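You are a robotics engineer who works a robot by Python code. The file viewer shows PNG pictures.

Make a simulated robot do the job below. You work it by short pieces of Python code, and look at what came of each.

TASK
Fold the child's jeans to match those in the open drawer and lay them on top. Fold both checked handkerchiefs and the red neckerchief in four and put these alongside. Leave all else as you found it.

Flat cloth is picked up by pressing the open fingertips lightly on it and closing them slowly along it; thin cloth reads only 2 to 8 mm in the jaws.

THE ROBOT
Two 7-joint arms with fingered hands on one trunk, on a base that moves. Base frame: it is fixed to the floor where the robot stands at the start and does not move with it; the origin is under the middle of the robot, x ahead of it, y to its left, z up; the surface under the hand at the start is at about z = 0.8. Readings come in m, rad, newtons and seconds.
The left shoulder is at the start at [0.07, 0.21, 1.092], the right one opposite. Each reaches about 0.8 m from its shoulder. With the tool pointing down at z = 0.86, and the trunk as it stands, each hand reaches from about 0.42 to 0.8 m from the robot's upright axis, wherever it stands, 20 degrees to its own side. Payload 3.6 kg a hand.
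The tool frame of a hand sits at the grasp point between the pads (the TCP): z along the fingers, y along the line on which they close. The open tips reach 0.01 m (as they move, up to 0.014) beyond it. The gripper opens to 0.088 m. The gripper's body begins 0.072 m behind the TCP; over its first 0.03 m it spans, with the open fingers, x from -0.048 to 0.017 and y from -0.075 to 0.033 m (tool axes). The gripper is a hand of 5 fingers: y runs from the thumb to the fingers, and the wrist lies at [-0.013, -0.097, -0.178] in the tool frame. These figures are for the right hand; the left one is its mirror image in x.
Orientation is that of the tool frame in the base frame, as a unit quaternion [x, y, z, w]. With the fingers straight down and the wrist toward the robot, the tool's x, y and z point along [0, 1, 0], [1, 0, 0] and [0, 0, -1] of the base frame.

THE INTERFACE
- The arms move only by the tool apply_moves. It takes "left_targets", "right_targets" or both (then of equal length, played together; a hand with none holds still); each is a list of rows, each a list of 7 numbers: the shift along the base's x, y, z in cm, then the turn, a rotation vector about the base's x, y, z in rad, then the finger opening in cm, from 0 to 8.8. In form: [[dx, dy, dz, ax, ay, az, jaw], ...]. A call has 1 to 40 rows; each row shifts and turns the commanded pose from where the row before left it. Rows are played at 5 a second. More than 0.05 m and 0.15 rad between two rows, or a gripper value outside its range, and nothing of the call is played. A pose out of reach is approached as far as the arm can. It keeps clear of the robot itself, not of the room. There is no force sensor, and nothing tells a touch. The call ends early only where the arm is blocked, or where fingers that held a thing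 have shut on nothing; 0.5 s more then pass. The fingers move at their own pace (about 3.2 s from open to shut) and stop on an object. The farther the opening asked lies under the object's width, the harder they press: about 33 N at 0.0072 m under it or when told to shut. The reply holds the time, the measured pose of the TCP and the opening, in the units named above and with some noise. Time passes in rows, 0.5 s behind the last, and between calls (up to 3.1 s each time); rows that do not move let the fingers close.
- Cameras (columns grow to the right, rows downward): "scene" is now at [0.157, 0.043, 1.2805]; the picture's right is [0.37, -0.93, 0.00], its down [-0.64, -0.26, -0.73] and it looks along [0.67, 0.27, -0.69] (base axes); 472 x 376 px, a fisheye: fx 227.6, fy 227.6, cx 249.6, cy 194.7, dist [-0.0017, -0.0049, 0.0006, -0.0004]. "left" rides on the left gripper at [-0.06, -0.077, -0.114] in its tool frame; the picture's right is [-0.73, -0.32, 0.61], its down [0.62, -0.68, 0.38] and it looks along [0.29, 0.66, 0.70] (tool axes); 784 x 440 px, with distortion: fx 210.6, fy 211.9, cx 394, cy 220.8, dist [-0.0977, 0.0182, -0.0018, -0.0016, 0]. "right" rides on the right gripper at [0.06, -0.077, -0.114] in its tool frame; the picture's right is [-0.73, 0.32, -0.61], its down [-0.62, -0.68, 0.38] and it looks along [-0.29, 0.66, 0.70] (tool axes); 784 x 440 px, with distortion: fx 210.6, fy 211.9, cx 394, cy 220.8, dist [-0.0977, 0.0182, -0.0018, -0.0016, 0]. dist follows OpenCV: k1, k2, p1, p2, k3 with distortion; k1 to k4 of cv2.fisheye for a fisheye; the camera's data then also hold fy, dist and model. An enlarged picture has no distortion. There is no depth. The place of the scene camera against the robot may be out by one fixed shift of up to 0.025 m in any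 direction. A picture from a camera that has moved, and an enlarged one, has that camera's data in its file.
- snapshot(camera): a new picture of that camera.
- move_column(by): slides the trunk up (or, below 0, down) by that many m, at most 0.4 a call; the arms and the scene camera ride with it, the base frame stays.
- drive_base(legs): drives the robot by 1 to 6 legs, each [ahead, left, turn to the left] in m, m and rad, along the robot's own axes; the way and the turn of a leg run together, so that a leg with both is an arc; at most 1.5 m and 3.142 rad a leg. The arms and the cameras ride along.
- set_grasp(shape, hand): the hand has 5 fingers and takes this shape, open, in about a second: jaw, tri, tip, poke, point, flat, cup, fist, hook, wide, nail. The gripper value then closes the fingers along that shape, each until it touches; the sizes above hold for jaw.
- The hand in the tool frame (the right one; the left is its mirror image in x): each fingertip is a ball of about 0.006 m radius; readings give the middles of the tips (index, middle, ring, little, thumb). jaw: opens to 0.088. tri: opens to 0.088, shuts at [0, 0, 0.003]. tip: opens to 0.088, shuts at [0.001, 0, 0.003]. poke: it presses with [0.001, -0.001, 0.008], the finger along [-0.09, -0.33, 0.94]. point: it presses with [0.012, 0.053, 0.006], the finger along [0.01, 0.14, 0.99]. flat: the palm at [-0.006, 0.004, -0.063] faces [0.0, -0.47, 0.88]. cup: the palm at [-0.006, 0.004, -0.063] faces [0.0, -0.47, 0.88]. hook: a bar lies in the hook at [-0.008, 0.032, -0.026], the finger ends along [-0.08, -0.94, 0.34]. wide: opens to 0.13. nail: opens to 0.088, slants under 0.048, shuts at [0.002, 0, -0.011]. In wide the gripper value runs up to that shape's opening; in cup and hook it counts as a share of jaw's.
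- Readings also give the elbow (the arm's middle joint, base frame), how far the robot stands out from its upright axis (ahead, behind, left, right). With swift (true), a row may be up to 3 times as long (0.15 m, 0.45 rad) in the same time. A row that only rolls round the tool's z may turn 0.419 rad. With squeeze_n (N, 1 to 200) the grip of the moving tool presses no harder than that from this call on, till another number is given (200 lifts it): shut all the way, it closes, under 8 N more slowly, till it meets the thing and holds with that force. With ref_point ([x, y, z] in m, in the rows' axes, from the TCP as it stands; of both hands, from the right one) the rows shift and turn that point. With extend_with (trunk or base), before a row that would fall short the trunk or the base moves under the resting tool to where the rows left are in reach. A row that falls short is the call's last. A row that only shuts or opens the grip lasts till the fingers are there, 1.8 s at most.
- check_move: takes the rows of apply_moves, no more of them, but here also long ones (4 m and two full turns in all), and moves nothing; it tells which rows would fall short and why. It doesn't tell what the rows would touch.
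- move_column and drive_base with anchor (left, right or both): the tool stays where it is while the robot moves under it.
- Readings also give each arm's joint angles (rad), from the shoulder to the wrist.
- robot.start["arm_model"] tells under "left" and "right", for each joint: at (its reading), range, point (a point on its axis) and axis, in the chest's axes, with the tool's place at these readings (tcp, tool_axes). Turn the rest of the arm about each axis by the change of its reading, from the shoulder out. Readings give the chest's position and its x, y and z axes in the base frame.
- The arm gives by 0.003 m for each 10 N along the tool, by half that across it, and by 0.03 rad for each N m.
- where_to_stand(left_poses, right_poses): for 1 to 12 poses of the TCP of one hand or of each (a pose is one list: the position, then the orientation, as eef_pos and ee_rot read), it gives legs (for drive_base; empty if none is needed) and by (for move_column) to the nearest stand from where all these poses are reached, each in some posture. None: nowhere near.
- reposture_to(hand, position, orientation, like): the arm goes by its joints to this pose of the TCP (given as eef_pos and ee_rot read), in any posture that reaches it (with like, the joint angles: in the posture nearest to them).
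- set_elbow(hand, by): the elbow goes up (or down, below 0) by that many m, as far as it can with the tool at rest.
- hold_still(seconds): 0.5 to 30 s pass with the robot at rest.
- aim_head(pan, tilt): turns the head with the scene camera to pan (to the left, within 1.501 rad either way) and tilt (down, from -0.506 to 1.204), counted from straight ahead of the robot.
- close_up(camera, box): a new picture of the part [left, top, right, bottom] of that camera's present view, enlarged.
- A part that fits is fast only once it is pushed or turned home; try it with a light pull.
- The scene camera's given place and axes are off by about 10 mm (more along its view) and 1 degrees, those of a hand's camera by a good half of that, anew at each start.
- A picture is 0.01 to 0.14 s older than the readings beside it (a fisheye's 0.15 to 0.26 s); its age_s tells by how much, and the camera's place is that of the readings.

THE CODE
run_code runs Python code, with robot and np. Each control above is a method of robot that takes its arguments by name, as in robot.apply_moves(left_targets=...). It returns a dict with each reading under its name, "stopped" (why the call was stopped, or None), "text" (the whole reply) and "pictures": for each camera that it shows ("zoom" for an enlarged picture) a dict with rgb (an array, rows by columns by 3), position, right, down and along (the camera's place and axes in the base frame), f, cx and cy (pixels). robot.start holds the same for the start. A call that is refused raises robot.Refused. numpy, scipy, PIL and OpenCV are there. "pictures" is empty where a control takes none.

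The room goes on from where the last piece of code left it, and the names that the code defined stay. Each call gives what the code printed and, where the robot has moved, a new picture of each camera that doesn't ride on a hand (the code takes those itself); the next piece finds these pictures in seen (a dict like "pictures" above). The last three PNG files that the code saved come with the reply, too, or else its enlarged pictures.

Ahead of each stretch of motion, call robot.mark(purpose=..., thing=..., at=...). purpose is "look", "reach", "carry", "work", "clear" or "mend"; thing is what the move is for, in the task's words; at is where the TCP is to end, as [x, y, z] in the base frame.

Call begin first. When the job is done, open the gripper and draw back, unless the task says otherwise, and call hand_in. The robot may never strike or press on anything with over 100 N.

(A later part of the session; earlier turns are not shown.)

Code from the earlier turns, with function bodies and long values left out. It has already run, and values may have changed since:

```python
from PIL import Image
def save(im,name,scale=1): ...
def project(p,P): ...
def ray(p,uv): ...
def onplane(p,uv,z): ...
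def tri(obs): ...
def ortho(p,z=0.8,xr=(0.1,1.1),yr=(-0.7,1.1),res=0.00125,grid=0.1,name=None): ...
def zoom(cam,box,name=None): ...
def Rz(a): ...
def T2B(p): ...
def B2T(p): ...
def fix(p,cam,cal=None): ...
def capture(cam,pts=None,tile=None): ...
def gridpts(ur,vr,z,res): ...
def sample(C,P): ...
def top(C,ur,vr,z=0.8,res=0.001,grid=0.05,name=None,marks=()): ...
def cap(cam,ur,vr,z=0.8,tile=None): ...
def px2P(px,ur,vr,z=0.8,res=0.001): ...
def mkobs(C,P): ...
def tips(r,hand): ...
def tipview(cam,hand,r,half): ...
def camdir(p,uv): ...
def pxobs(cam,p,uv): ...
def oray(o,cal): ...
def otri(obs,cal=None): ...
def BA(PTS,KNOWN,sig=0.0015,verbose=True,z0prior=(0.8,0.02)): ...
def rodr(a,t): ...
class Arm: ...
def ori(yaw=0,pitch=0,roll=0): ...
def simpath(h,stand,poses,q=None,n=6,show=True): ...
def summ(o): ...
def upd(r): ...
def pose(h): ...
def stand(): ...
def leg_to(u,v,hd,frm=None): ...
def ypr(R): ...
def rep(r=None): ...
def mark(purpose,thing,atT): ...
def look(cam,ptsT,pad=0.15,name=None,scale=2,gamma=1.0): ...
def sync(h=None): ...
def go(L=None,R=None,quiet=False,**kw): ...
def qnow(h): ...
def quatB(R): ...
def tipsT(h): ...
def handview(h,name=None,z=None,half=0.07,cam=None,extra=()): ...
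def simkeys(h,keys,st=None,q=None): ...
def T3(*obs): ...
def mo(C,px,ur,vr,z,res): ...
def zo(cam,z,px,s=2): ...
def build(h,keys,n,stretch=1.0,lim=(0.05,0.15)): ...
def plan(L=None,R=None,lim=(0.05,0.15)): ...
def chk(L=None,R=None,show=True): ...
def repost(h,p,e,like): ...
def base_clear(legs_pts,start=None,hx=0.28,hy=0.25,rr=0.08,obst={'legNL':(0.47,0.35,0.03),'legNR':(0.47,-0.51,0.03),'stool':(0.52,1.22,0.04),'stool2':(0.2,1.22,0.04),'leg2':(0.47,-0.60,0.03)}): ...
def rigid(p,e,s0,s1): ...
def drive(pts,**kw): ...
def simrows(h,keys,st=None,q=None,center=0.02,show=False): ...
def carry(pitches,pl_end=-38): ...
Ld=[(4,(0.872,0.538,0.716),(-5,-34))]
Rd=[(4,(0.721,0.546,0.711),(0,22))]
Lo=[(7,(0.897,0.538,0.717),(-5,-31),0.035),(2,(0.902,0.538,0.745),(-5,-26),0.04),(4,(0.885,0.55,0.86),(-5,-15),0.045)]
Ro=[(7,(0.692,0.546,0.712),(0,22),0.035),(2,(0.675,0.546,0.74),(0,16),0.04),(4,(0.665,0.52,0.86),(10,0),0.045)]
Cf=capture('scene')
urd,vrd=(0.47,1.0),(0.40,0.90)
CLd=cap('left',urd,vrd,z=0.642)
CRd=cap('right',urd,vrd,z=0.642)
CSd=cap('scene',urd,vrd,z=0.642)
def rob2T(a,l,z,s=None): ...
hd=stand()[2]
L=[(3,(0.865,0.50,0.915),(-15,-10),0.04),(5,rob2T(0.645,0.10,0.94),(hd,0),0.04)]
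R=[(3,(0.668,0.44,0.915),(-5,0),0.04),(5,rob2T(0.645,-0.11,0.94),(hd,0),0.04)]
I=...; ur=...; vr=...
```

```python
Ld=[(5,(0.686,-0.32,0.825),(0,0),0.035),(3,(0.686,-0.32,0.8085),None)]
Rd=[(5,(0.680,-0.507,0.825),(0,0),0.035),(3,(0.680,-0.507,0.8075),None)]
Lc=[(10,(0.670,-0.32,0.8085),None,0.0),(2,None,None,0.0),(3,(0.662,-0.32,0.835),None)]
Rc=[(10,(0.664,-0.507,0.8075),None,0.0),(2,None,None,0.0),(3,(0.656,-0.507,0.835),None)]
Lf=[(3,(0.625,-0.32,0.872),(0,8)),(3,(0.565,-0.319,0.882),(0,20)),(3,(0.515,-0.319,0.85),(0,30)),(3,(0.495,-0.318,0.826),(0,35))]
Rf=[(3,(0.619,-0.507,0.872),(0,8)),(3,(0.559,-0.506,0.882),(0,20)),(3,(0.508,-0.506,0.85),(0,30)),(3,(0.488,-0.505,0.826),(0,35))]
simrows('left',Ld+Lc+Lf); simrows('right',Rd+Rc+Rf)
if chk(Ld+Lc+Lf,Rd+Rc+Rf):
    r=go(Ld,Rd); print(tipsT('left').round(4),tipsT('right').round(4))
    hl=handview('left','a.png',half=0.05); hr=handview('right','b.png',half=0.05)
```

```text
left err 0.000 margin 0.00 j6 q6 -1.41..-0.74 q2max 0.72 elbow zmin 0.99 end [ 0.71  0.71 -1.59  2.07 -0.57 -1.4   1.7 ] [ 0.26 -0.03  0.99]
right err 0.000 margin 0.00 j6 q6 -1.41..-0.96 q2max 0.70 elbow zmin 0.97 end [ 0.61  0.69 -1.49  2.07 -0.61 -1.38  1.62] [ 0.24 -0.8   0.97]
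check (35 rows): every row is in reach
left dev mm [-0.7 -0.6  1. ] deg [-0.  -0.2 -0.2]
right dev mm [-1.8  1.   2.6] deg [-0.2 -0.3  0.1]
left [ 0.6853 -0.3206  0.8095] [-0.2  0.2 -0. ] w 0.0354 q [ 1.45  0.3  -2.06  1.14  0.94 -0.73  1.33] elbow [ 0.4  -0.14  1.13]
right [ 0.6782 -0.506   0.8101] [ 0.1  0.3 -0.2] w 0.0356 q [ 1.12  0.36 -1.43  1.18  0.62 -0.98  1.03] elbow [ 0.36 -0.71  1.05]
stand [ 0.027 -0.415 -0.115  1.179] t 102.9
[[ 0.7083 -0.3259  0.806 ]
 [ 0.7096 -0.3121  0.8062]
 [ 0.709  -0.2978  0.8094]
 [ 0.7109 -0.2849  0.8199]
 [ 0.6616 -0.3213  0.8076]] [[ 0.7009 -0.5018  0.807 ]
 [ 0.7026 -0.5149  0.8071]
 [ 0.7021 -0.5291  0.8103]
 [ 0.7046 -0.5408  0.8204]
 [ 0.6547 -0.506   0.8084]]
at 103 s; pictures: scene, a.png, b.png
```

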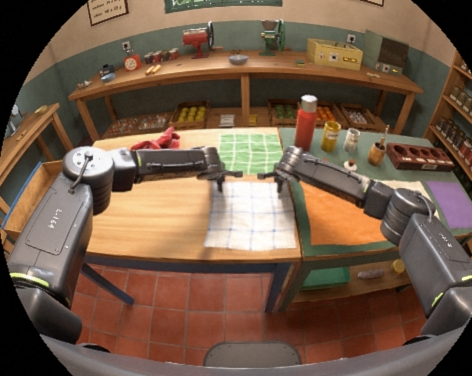

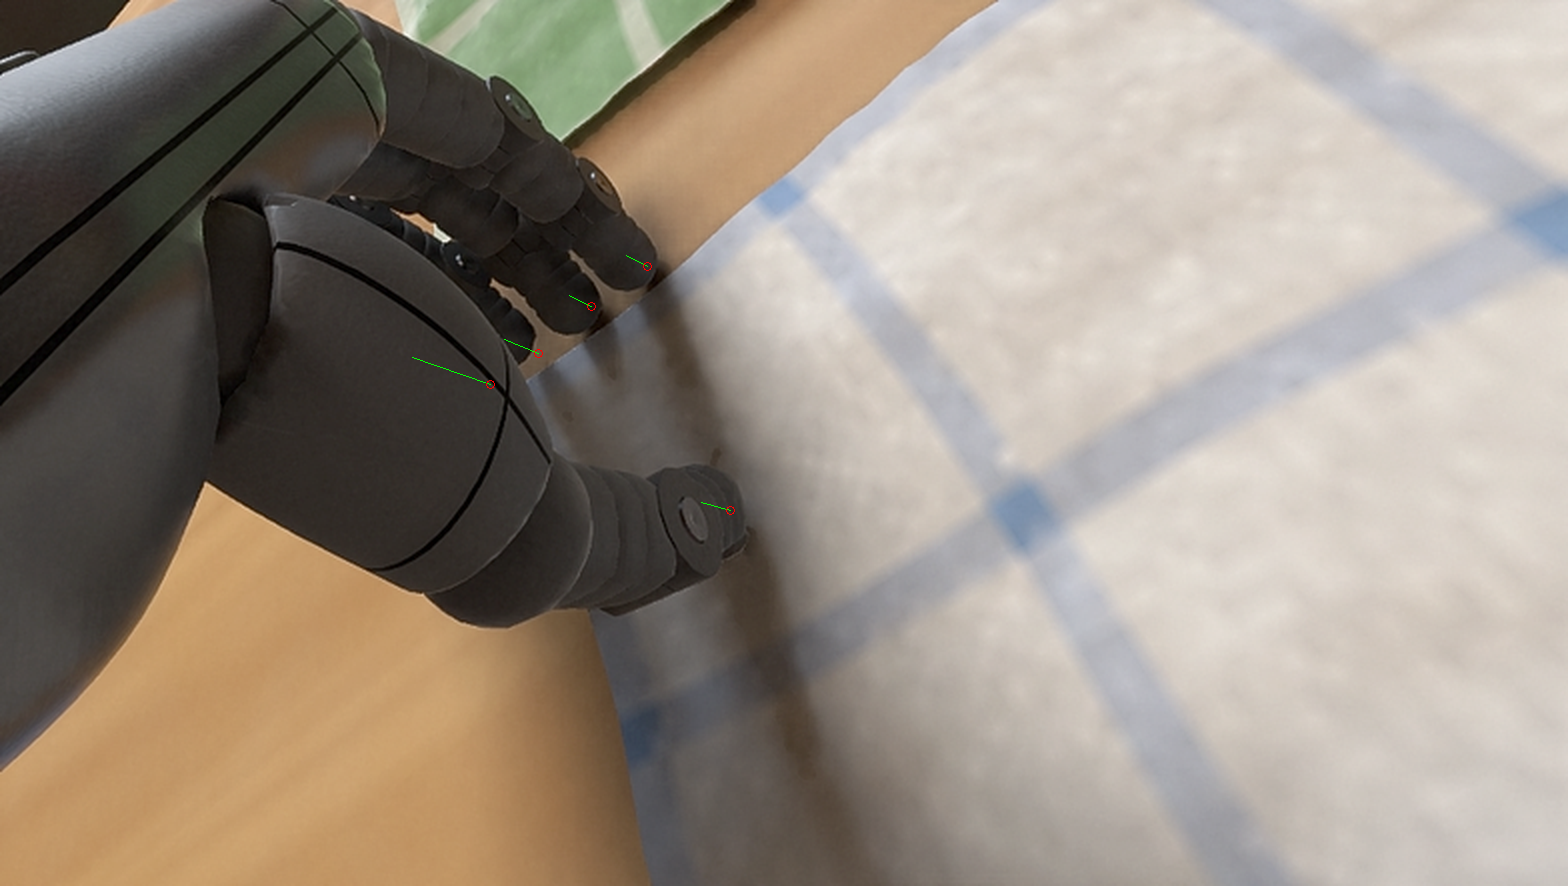

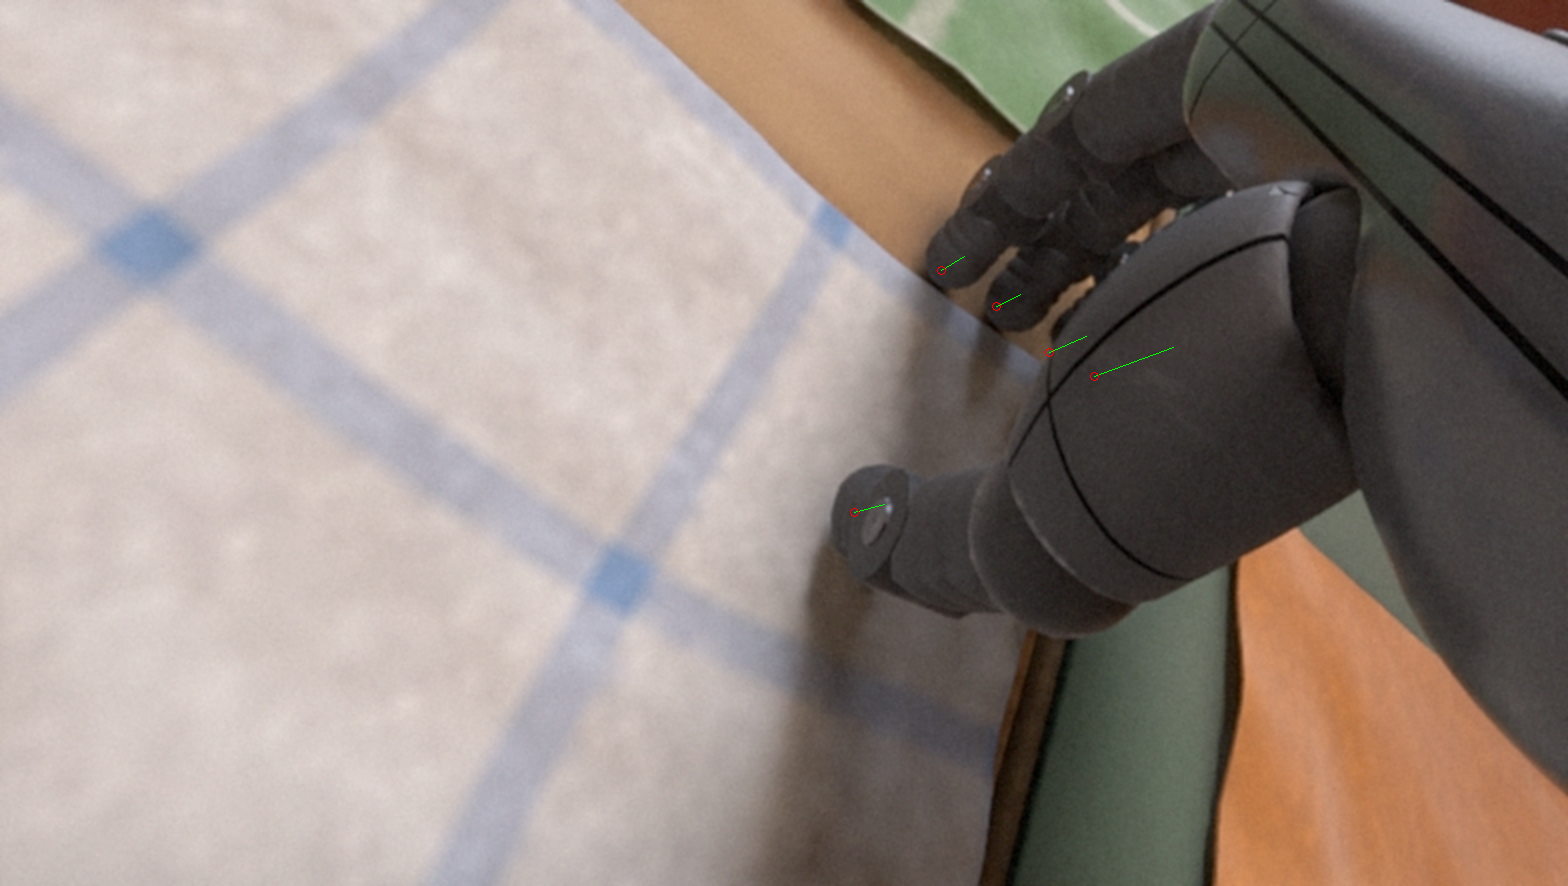

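```python
mark('work',"white checked handkerchief",(0.495,-0.318,0.826))
Lc=[(9,(0.670,-0.32,0.808),None,0.0),(2,None,None,0.0),(3,(0.662,-0.32,0.835),None)]
Rc=[(9,(0.664,-0.507,0.8073),None,0.0),(2,None,None,0.0),(3,(0.656,-0.507,0.835),None)]
r=go(Lc,Rc,squeeze_n=8)
hl=handview('left','a.png',half=0.06); hr=handview('right','b.png',half=0.06)
zz=look('scene',[(0.44,-0.26,0.8),(0.44,-0.57,0.8),(0.75,-0.26,0.85),(0.75,-0.57,0.85)],pad=0.02,name='c.png',scale=2,gamma=0.9)
```

```text
left dev mm [-0.4  0.4 -1.7] deg [-0.  -0.2 -0.2]
right dev mm [-1.2  0.8  0.3] deg [-0.2 -0.1  0.1]
left [ 0.6616 -0.3196  0.8333] [-0.2  0.2 -0. ] w 0.0068 q [ 1.53  0.38 -2.07  1.35  0.89 -0.81  1.43] elbow [ 0.39 -0.11  1.15]
right [ 0.6548 -0.5062  0.8353] [ 0.1  0.1 -0.2] w 0.0057 q [ 1.12  0.45 -1.41  1.38  0.61 -1.1   1.09] elbow [ 0.36 -0.73  1.06]
stand [ 0.027 -0.415 -0.115  1.178] t 106.6
at 107 s; pictures: scene, a.png, b.png, c.png
```

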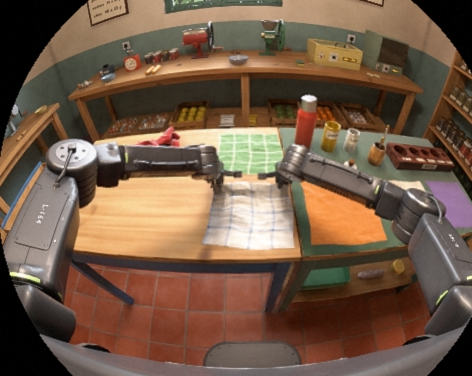

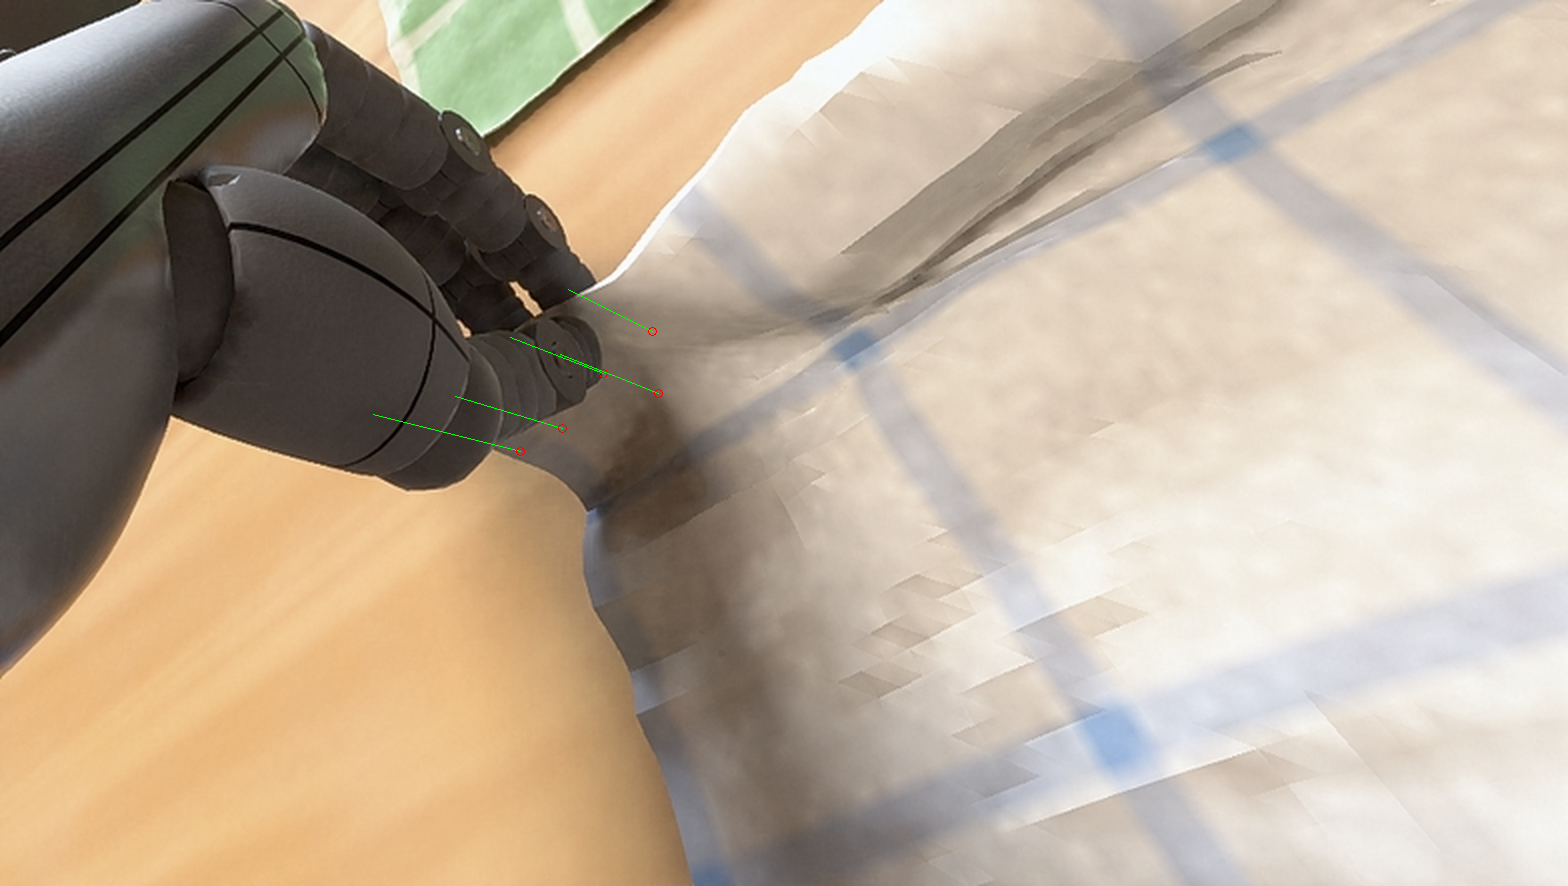

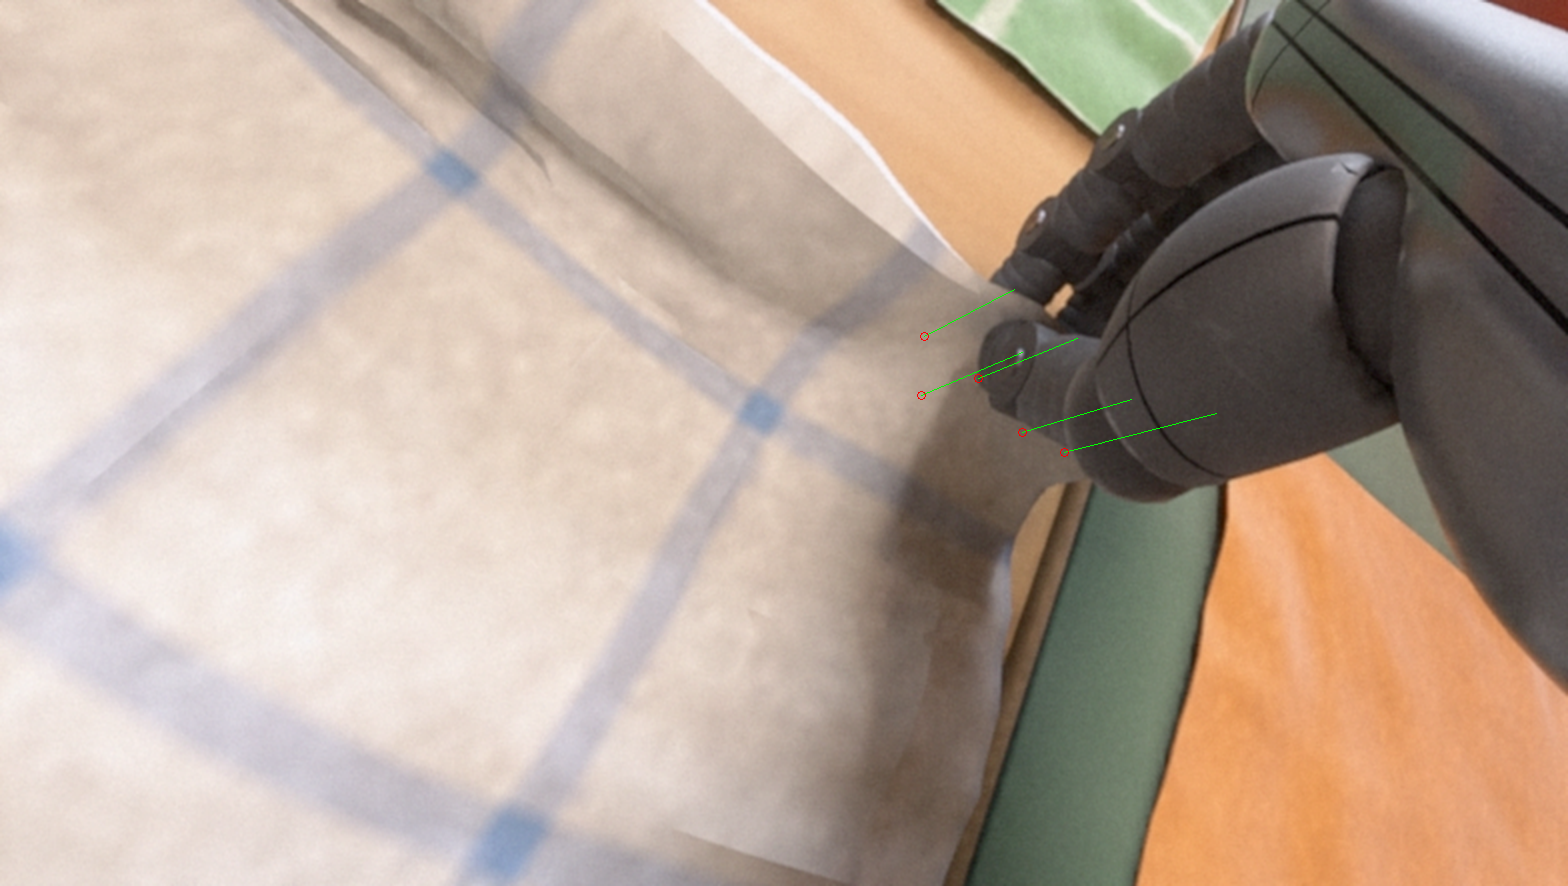

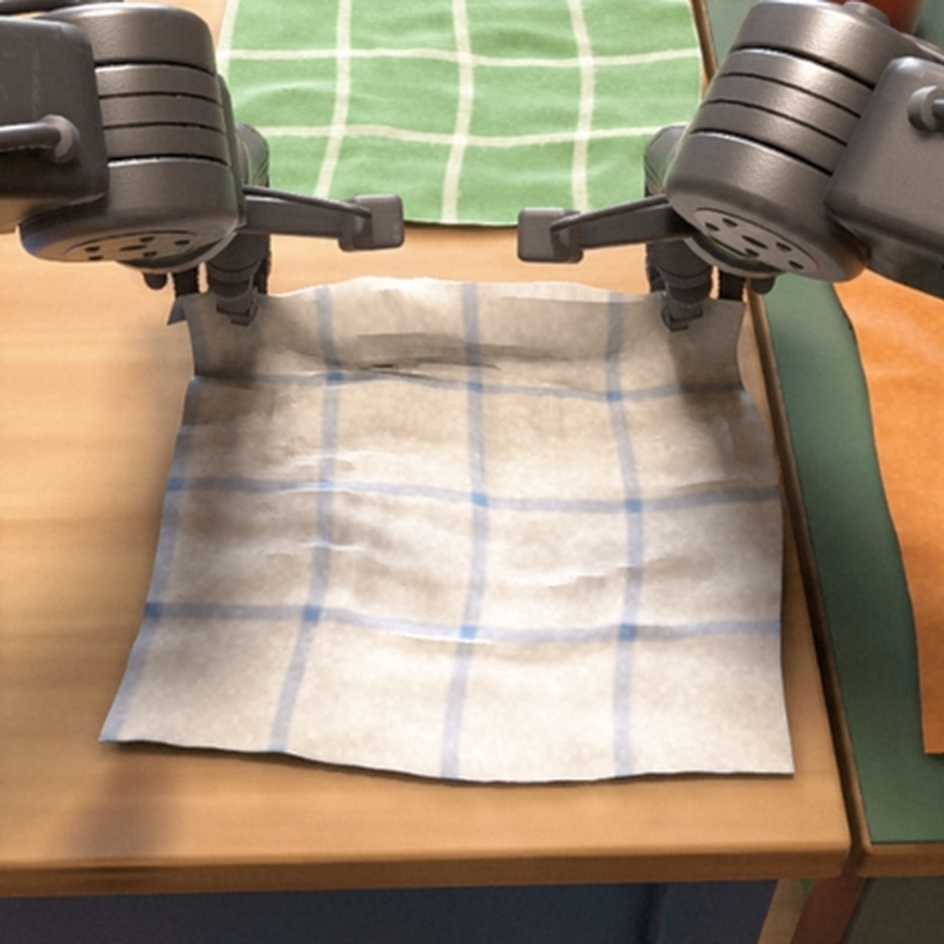

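```python
Lf=[(3,(0.625,-0.32,0.872),(0,8)),(3,(0.568,-0.319,0.882),(0,19)),(3,(0.517,-0.319,0.852),(-3,28)),(3,(0.495,-0.318,0.822),(-4,32))]
Rf=[(3,(0.619,-0.507,0.872),(0,8)),(3,(0.562,-0.506,0.882),(0,19)),(3,(0.510,-0.506,0.852),(1,28)),(3,(0.488,-0.505,0.820),(2,32))]
if chk(Lf,Rf):
    r=go(Lf,Rf)
    urw,vrw=(0.40,0.72),(-0.62,-0.22)
    C=cap('scene',urw,vrw,tile=(70,70)); top(C,urw,vrw,z=0.803,res=0.0004,grid=0.02,name='c.png')
    hl=handview('left','a.png',half=0.06); hr=handview('right','b.png',half=0.06)
```

```text
check (12 rows): every row is in reach
left dev mm [-1.2 -0.4 -1.4] deg [-0.  -0.1 -0.1]
right dev mm [-1.   0.1  0.4] deg [-0.2 -0.  -0.2]
left [ 0.4938 -0.3184  0.8206] [-4.1 32.1 -0. ] w 0.0068 q [ 0.92  0.73 -1.82  2.09 -0.46 -1.4   1.81] elbow [ 0.29 -0.02  1.02]
right [ 0.487  -0.5049  0.8204] [ 1.9 32.  -0.2] w 0.0057 q [ 0.61  0.72 -1.47  2.1  -0.55 -1.33  1.59] elbow [ 0.24 -0.8   0.97]
stand [ 0.027 -0.415 -0.115  1.178] t 110.2
at 110 s; pictures: scene, c.png, a.png, b.png
```

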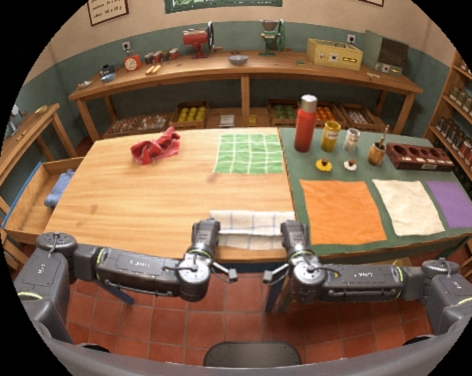

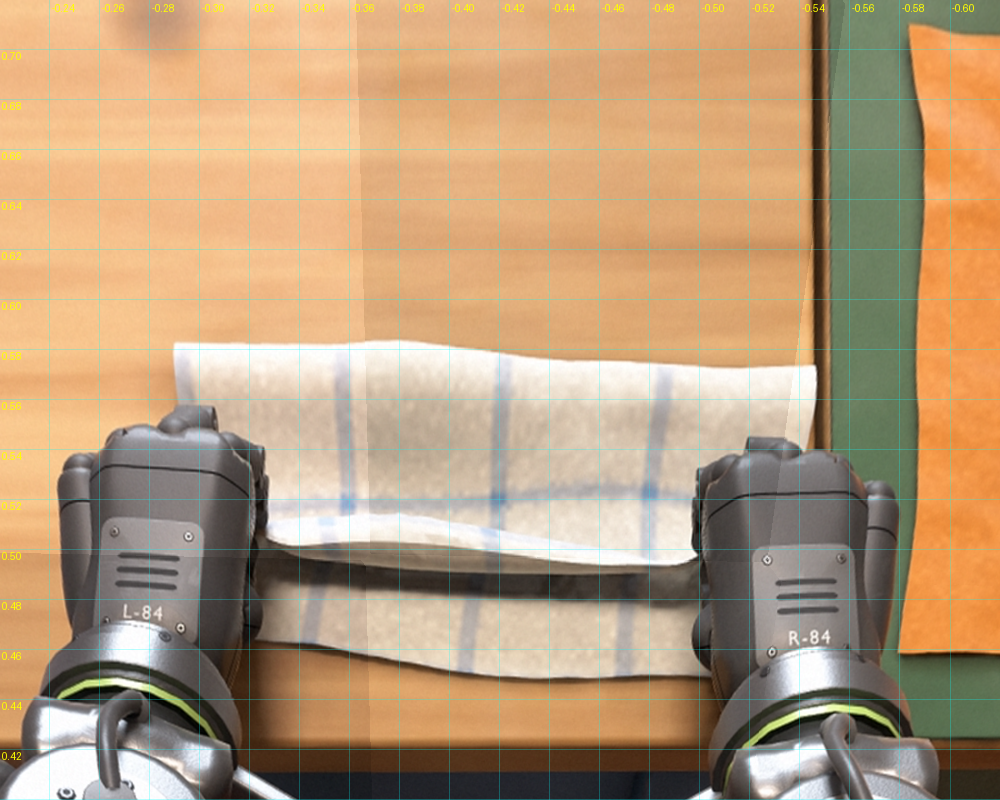

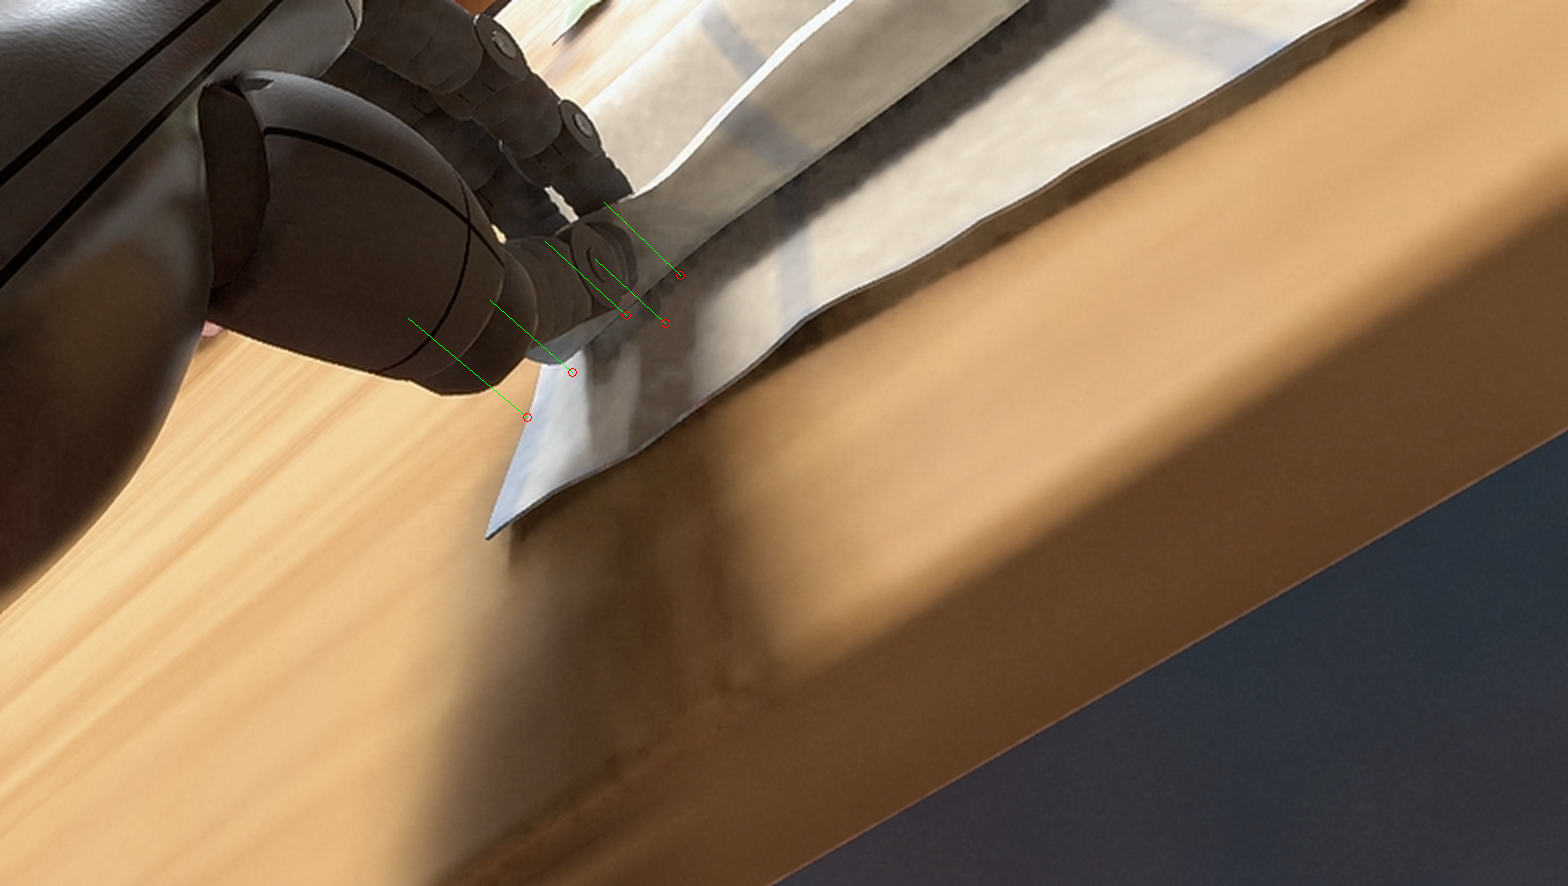

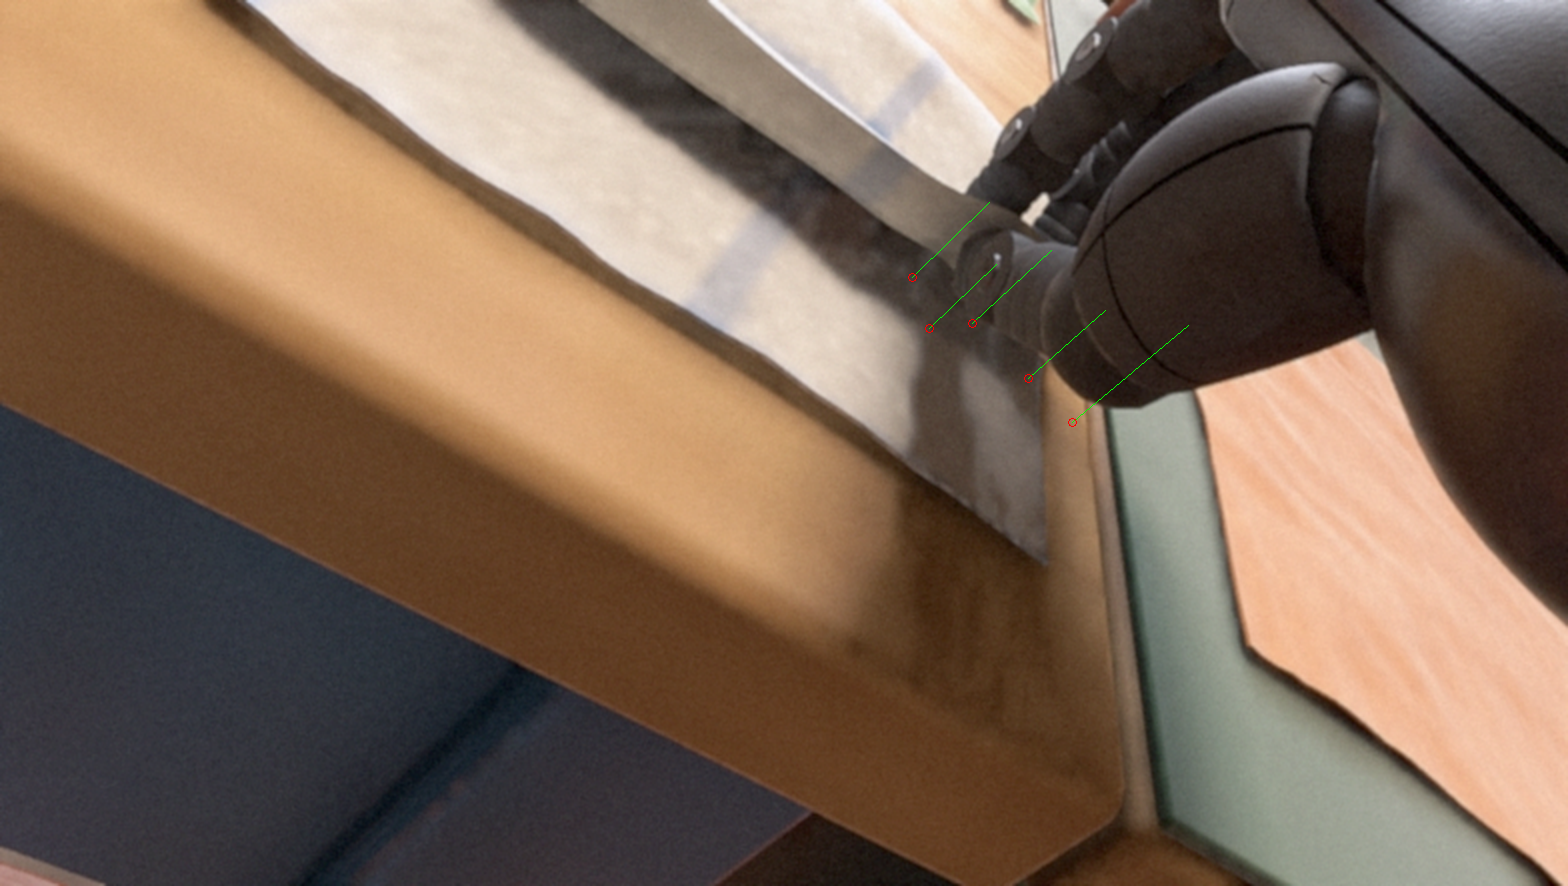

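```python
mark('clear',"white checked handkerchief",(0.52,-0.305,0.87))
Lo=[(5,(0.483,-0.318,0.821),(-4,24),0.025),(4,(0.447,-0.318,0.819),(-4,12),0.028),(3,(0.455,-0.30,0.87),(-4,5),0.032),(9,(0.64,-0.08,0.95),(0,0),0.035)]
Ro=[(5,(0.476,-0.505,0.819),(2,24),0.025),(4,(0.44,-0.505,0.817),(2,12),0.028),(3,(0.45,-0.50,0.868),(10,3),0.032),(4,(0.49,-0.44,0.895),(45,-3),0.035),(6,(0.52,-0.31,0.875),(90,0),0.04)]
simrows('left',Lo); simrows('right',Ro)
if chk(Lo,Ro):
    r=go(Lo,Ro)
    C=cap('scene',urw,vrw,tile=(70,70)); top(C,urw,vrw,z=0.805,res=0.0004,grid=0.02,name='c.png')
    C=cap('right',urw,vrw); top(C,urw,vrw,z=0.805,res=0.0004,grid=0.02,name='b.png',marks=tipsT('right'))
    hr=handview('right','a.png',half=0.08)
```

```text
left err 0.000 margin 0.00 j6 q6 -1.41..-0.94 q2max 1.09 elbow zmin 1.02 end [ 1.42  1.04 -1.52  1.53  1.14 -0.94  0.62] [0.27 0.04 1.15]
right err 0.086 margin 0.00 j2 q6 -1.41..-1.22 q2max 0.70 elbow zmin 0.87 end [ 0.97  0.12 -1.08  1.33  1.24 -1.22 -0.61] [ 0.36 -0.64  1.02]
check (27 rows): left hand would fall short: row 14, 15, 16, 17, 18, 19, 20, 21, 22, 23, 24, 25, 26 (row 14: the arm would meet the robot's body; short by 0.009 m and 0.017 rad; another posture of the arm reaches the last pose; with extend_with the robot looks for a place from which the rows are in reach)
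right hand would fall short: row 14, 15, 16, 17, 18, 19, 20 (row 14: the arm would meet the robot's body; short by 0.013 m and 0.052 rad; another posture of the arm reaches the last pose; with extend_with the robot looks for a place from which the rows are in reach)
at 110 s; pictures: scene
```

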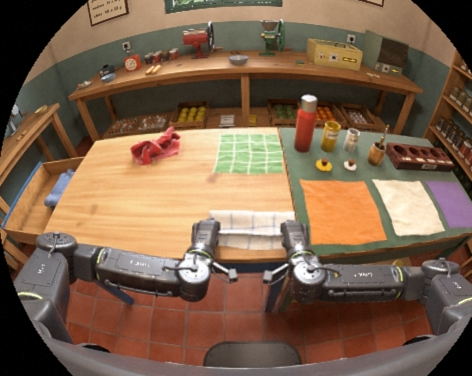

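```python
Lo=[(5,(0.485,-0.318,0.822),(-6,30),0.022),(4,(0.455,-0.312,0.822),(-12,26),0.025),(3,(0.465,-0.285,0.865),(-14,22),0.03),(9,(0.64,-0.08,0.95),(0,0),0.035)]
Ro=[(5,(0.478,-0.505,0.820),(5,30),0.022),(4,(0.448,-0.508,0.820),(12,26),0.025),(3,(0.46,-0.51,0.862),(24,22),0.03),(4,(0.50,-0.46,0.885),(55,12),0.035),(6,(0.52,-0.31,0.872),(90,3),0.04)]
simrows('left',Lo); simrows('right',Ro)
ok=chk(Lo,Ro)
```

```text
left err 0.000 margin 0.06 j6 q6 -1.36..-0.89 q2max 1.17 elbow zmin 1.02 end [ 1.44  1.04 -1.55  1.53  1.15 -0.93  0.63] [0.27 0.04 1.16]
right err 0.000 margin 0.10 j6 q6 -1.31..-0.53 q2max 0.97 elbow zmin 0.97 end [ 1.35  0.22 -1.68  1.34  1.78 -0.76 -0.62] [ 0.39 -0.66  1.11]
check (24 rows): every row is in reach
at 110 s; pictures: scene
```

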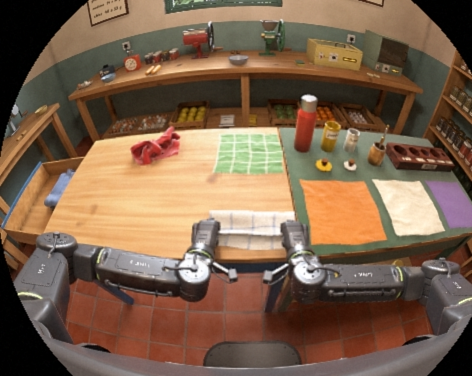

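```python
r=go(Lo,Ro)
C=cap('scene',urw,vrw,tile=(70,70)); top(C,urw,vrw,z=0.805,res=0.0004,grid=0.02,name='c.png')
C=cap('right',urw,vrw); top(C,urw,vrw,z=0.805,res=0.0004,grid=0.02,name='b.png',marks=tipsT('right'))
hr=handview('right','a.png',half=0.08)
```

```text
left dev mm [-0.3 -0.2 -1.8] deg [-0.1 -0.2  0.1]
right dev mm [-1.4  0.  -0.6] deg [ 0.3  0.  -0.2]
left [ 0.6397 -0.0802  0.9482] [ 0.1  0.2 -0.1] w 0.0354 q [ 1.4   1.06 -1.5   1.58  1.11 -0.95  0.66] elbow [0.27 0.05 1.15]
right [ 0.5186 -0.31    0.8714] [89.8  3.3  0. ] w 0.0382 q [ 1.35  0.24 -1.69  1.39  1.76 -0.74 -0.59] elbow [ 0.39 -0.67  1.11]
stand [ 0.027 -0.415 -0.115  1.178] t 116.3
at 116 s; pictures: scene, c.png, b.png, a.png
```

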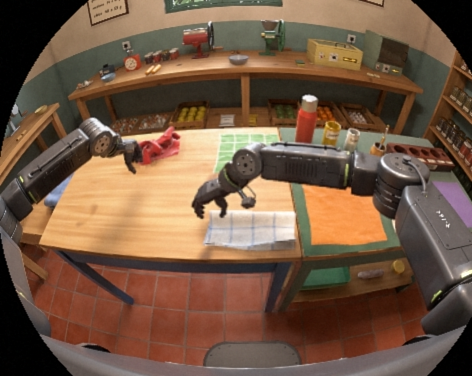

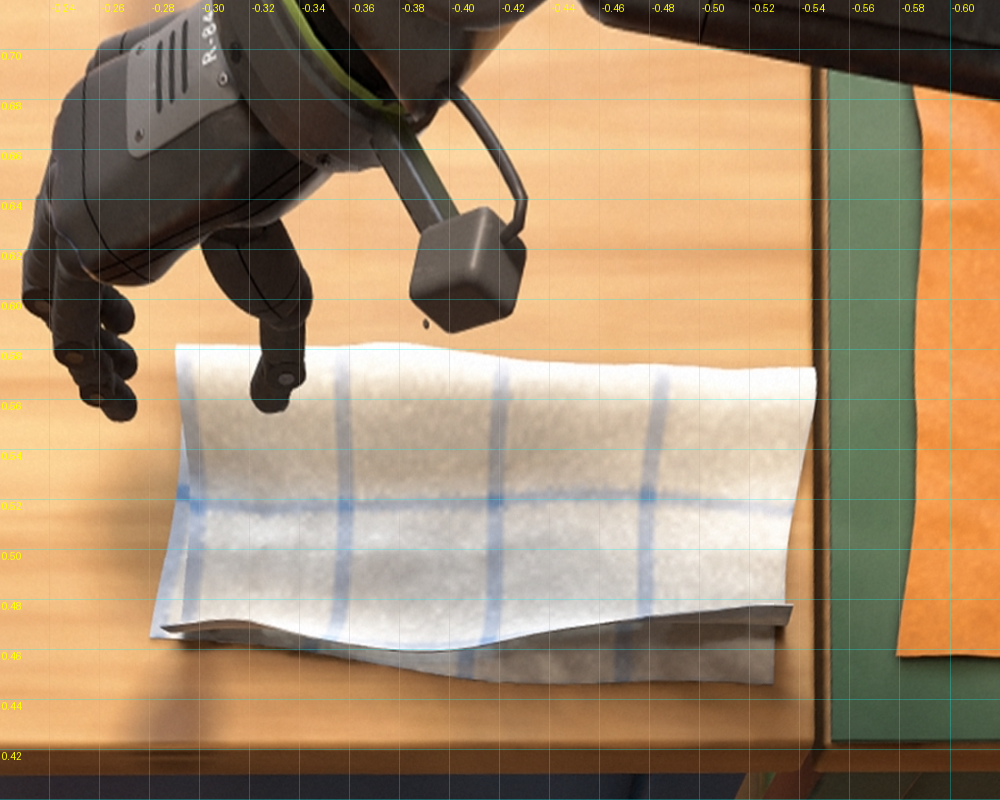

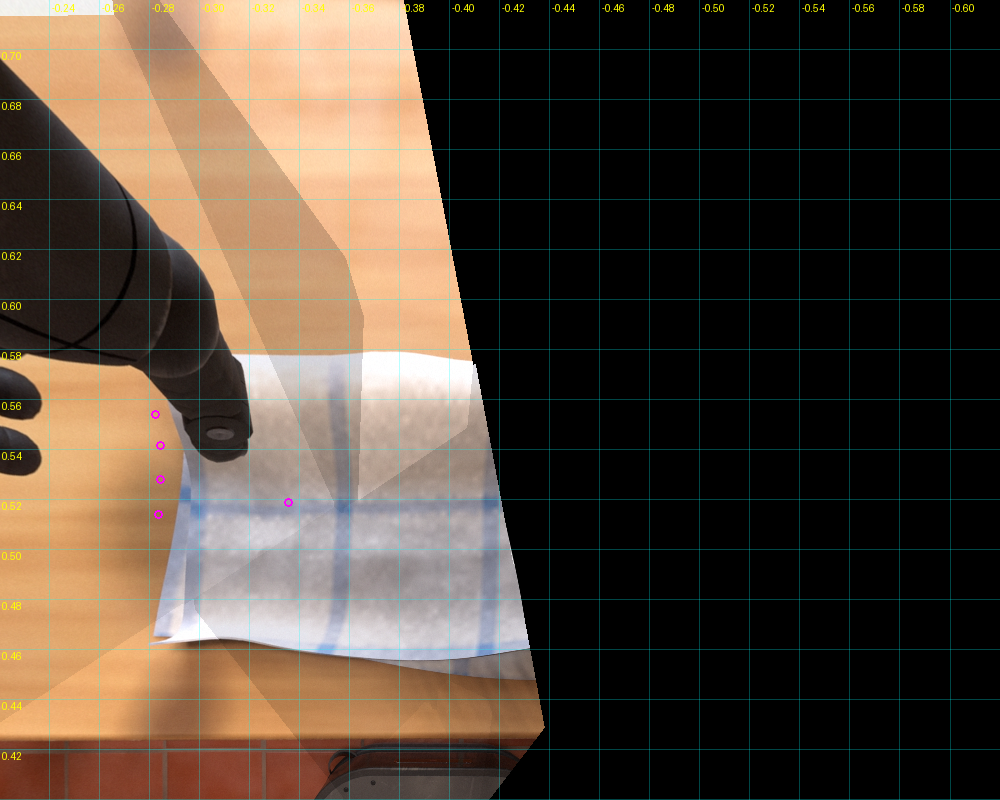

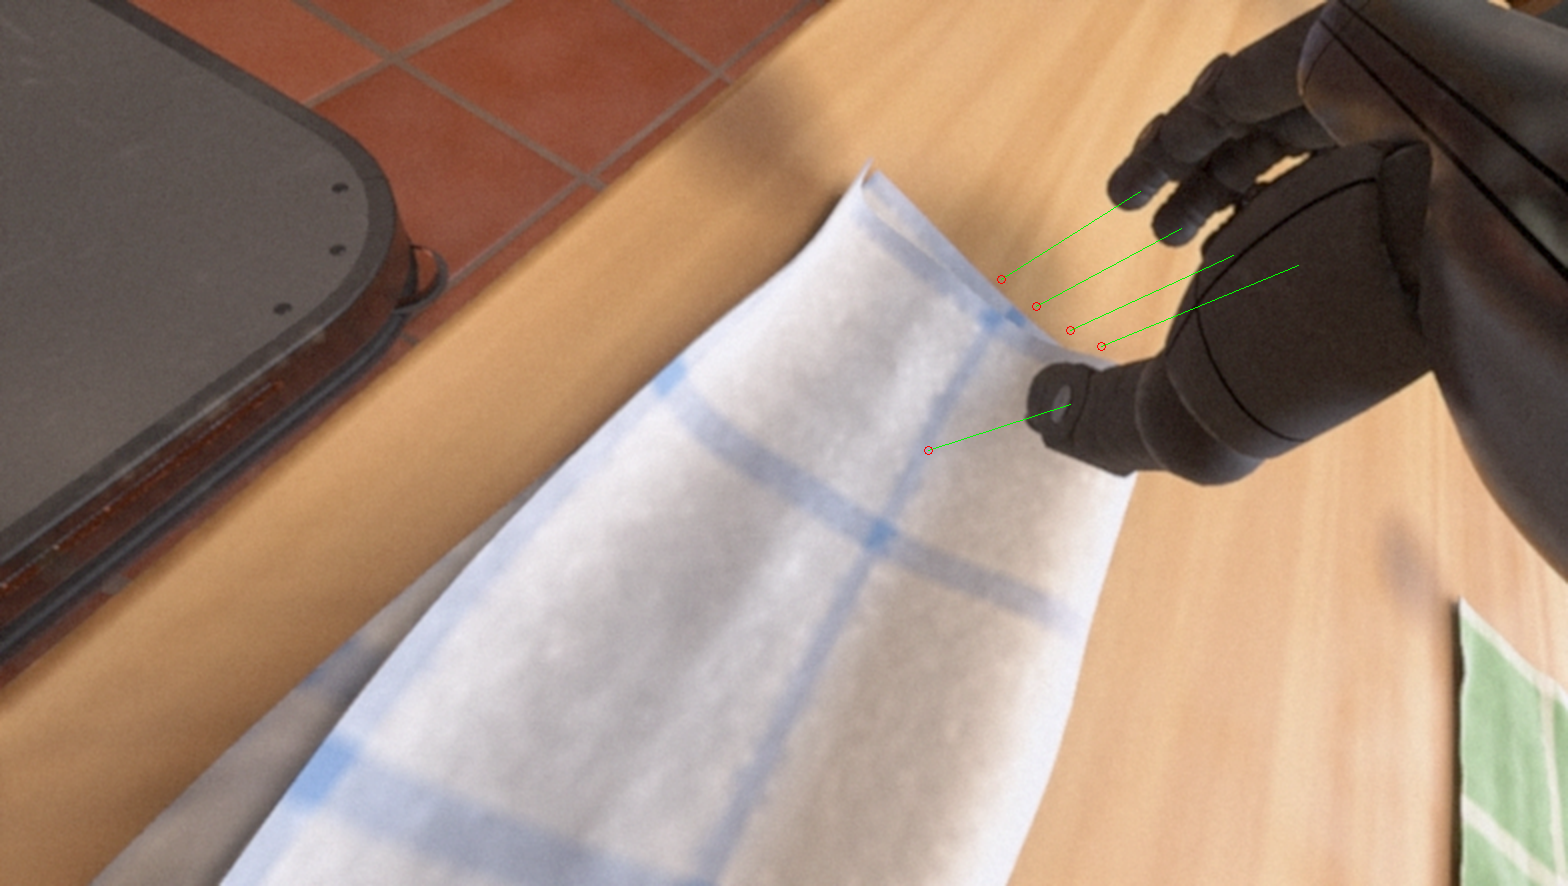

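```python
zl=look('left',[(0.44,-0.27,0.8),(0.44,-0.55,0.83),(0.6,-0.27,0.83),(0.6,-0.55,0.8)],pad=0.05,name='a.png',gamma=0.9)
zs=look('scene',[(0.44,-0.27,0.8),(0.44,-0.55,0.83),(0.6,-0.27,0.83),(0.6,-0.55,0.8)],pad=0.05,name='b.png',gamma=1.1,scale=2.5)
print('left corner',T3(mo(dict(cam='scene',full=robot.snapshot(camera='scene')['pictures']['scene']),(160,629),urw,vrw,0.805,0.0004),mo(C,(150,643),urw,vrw,0.805,0.0004)))
```

```text
left corner (array([ 0.463, -0.286,  0.815]), array([0., 0.]))
at 116 s; pictures: a.png, b.png
```

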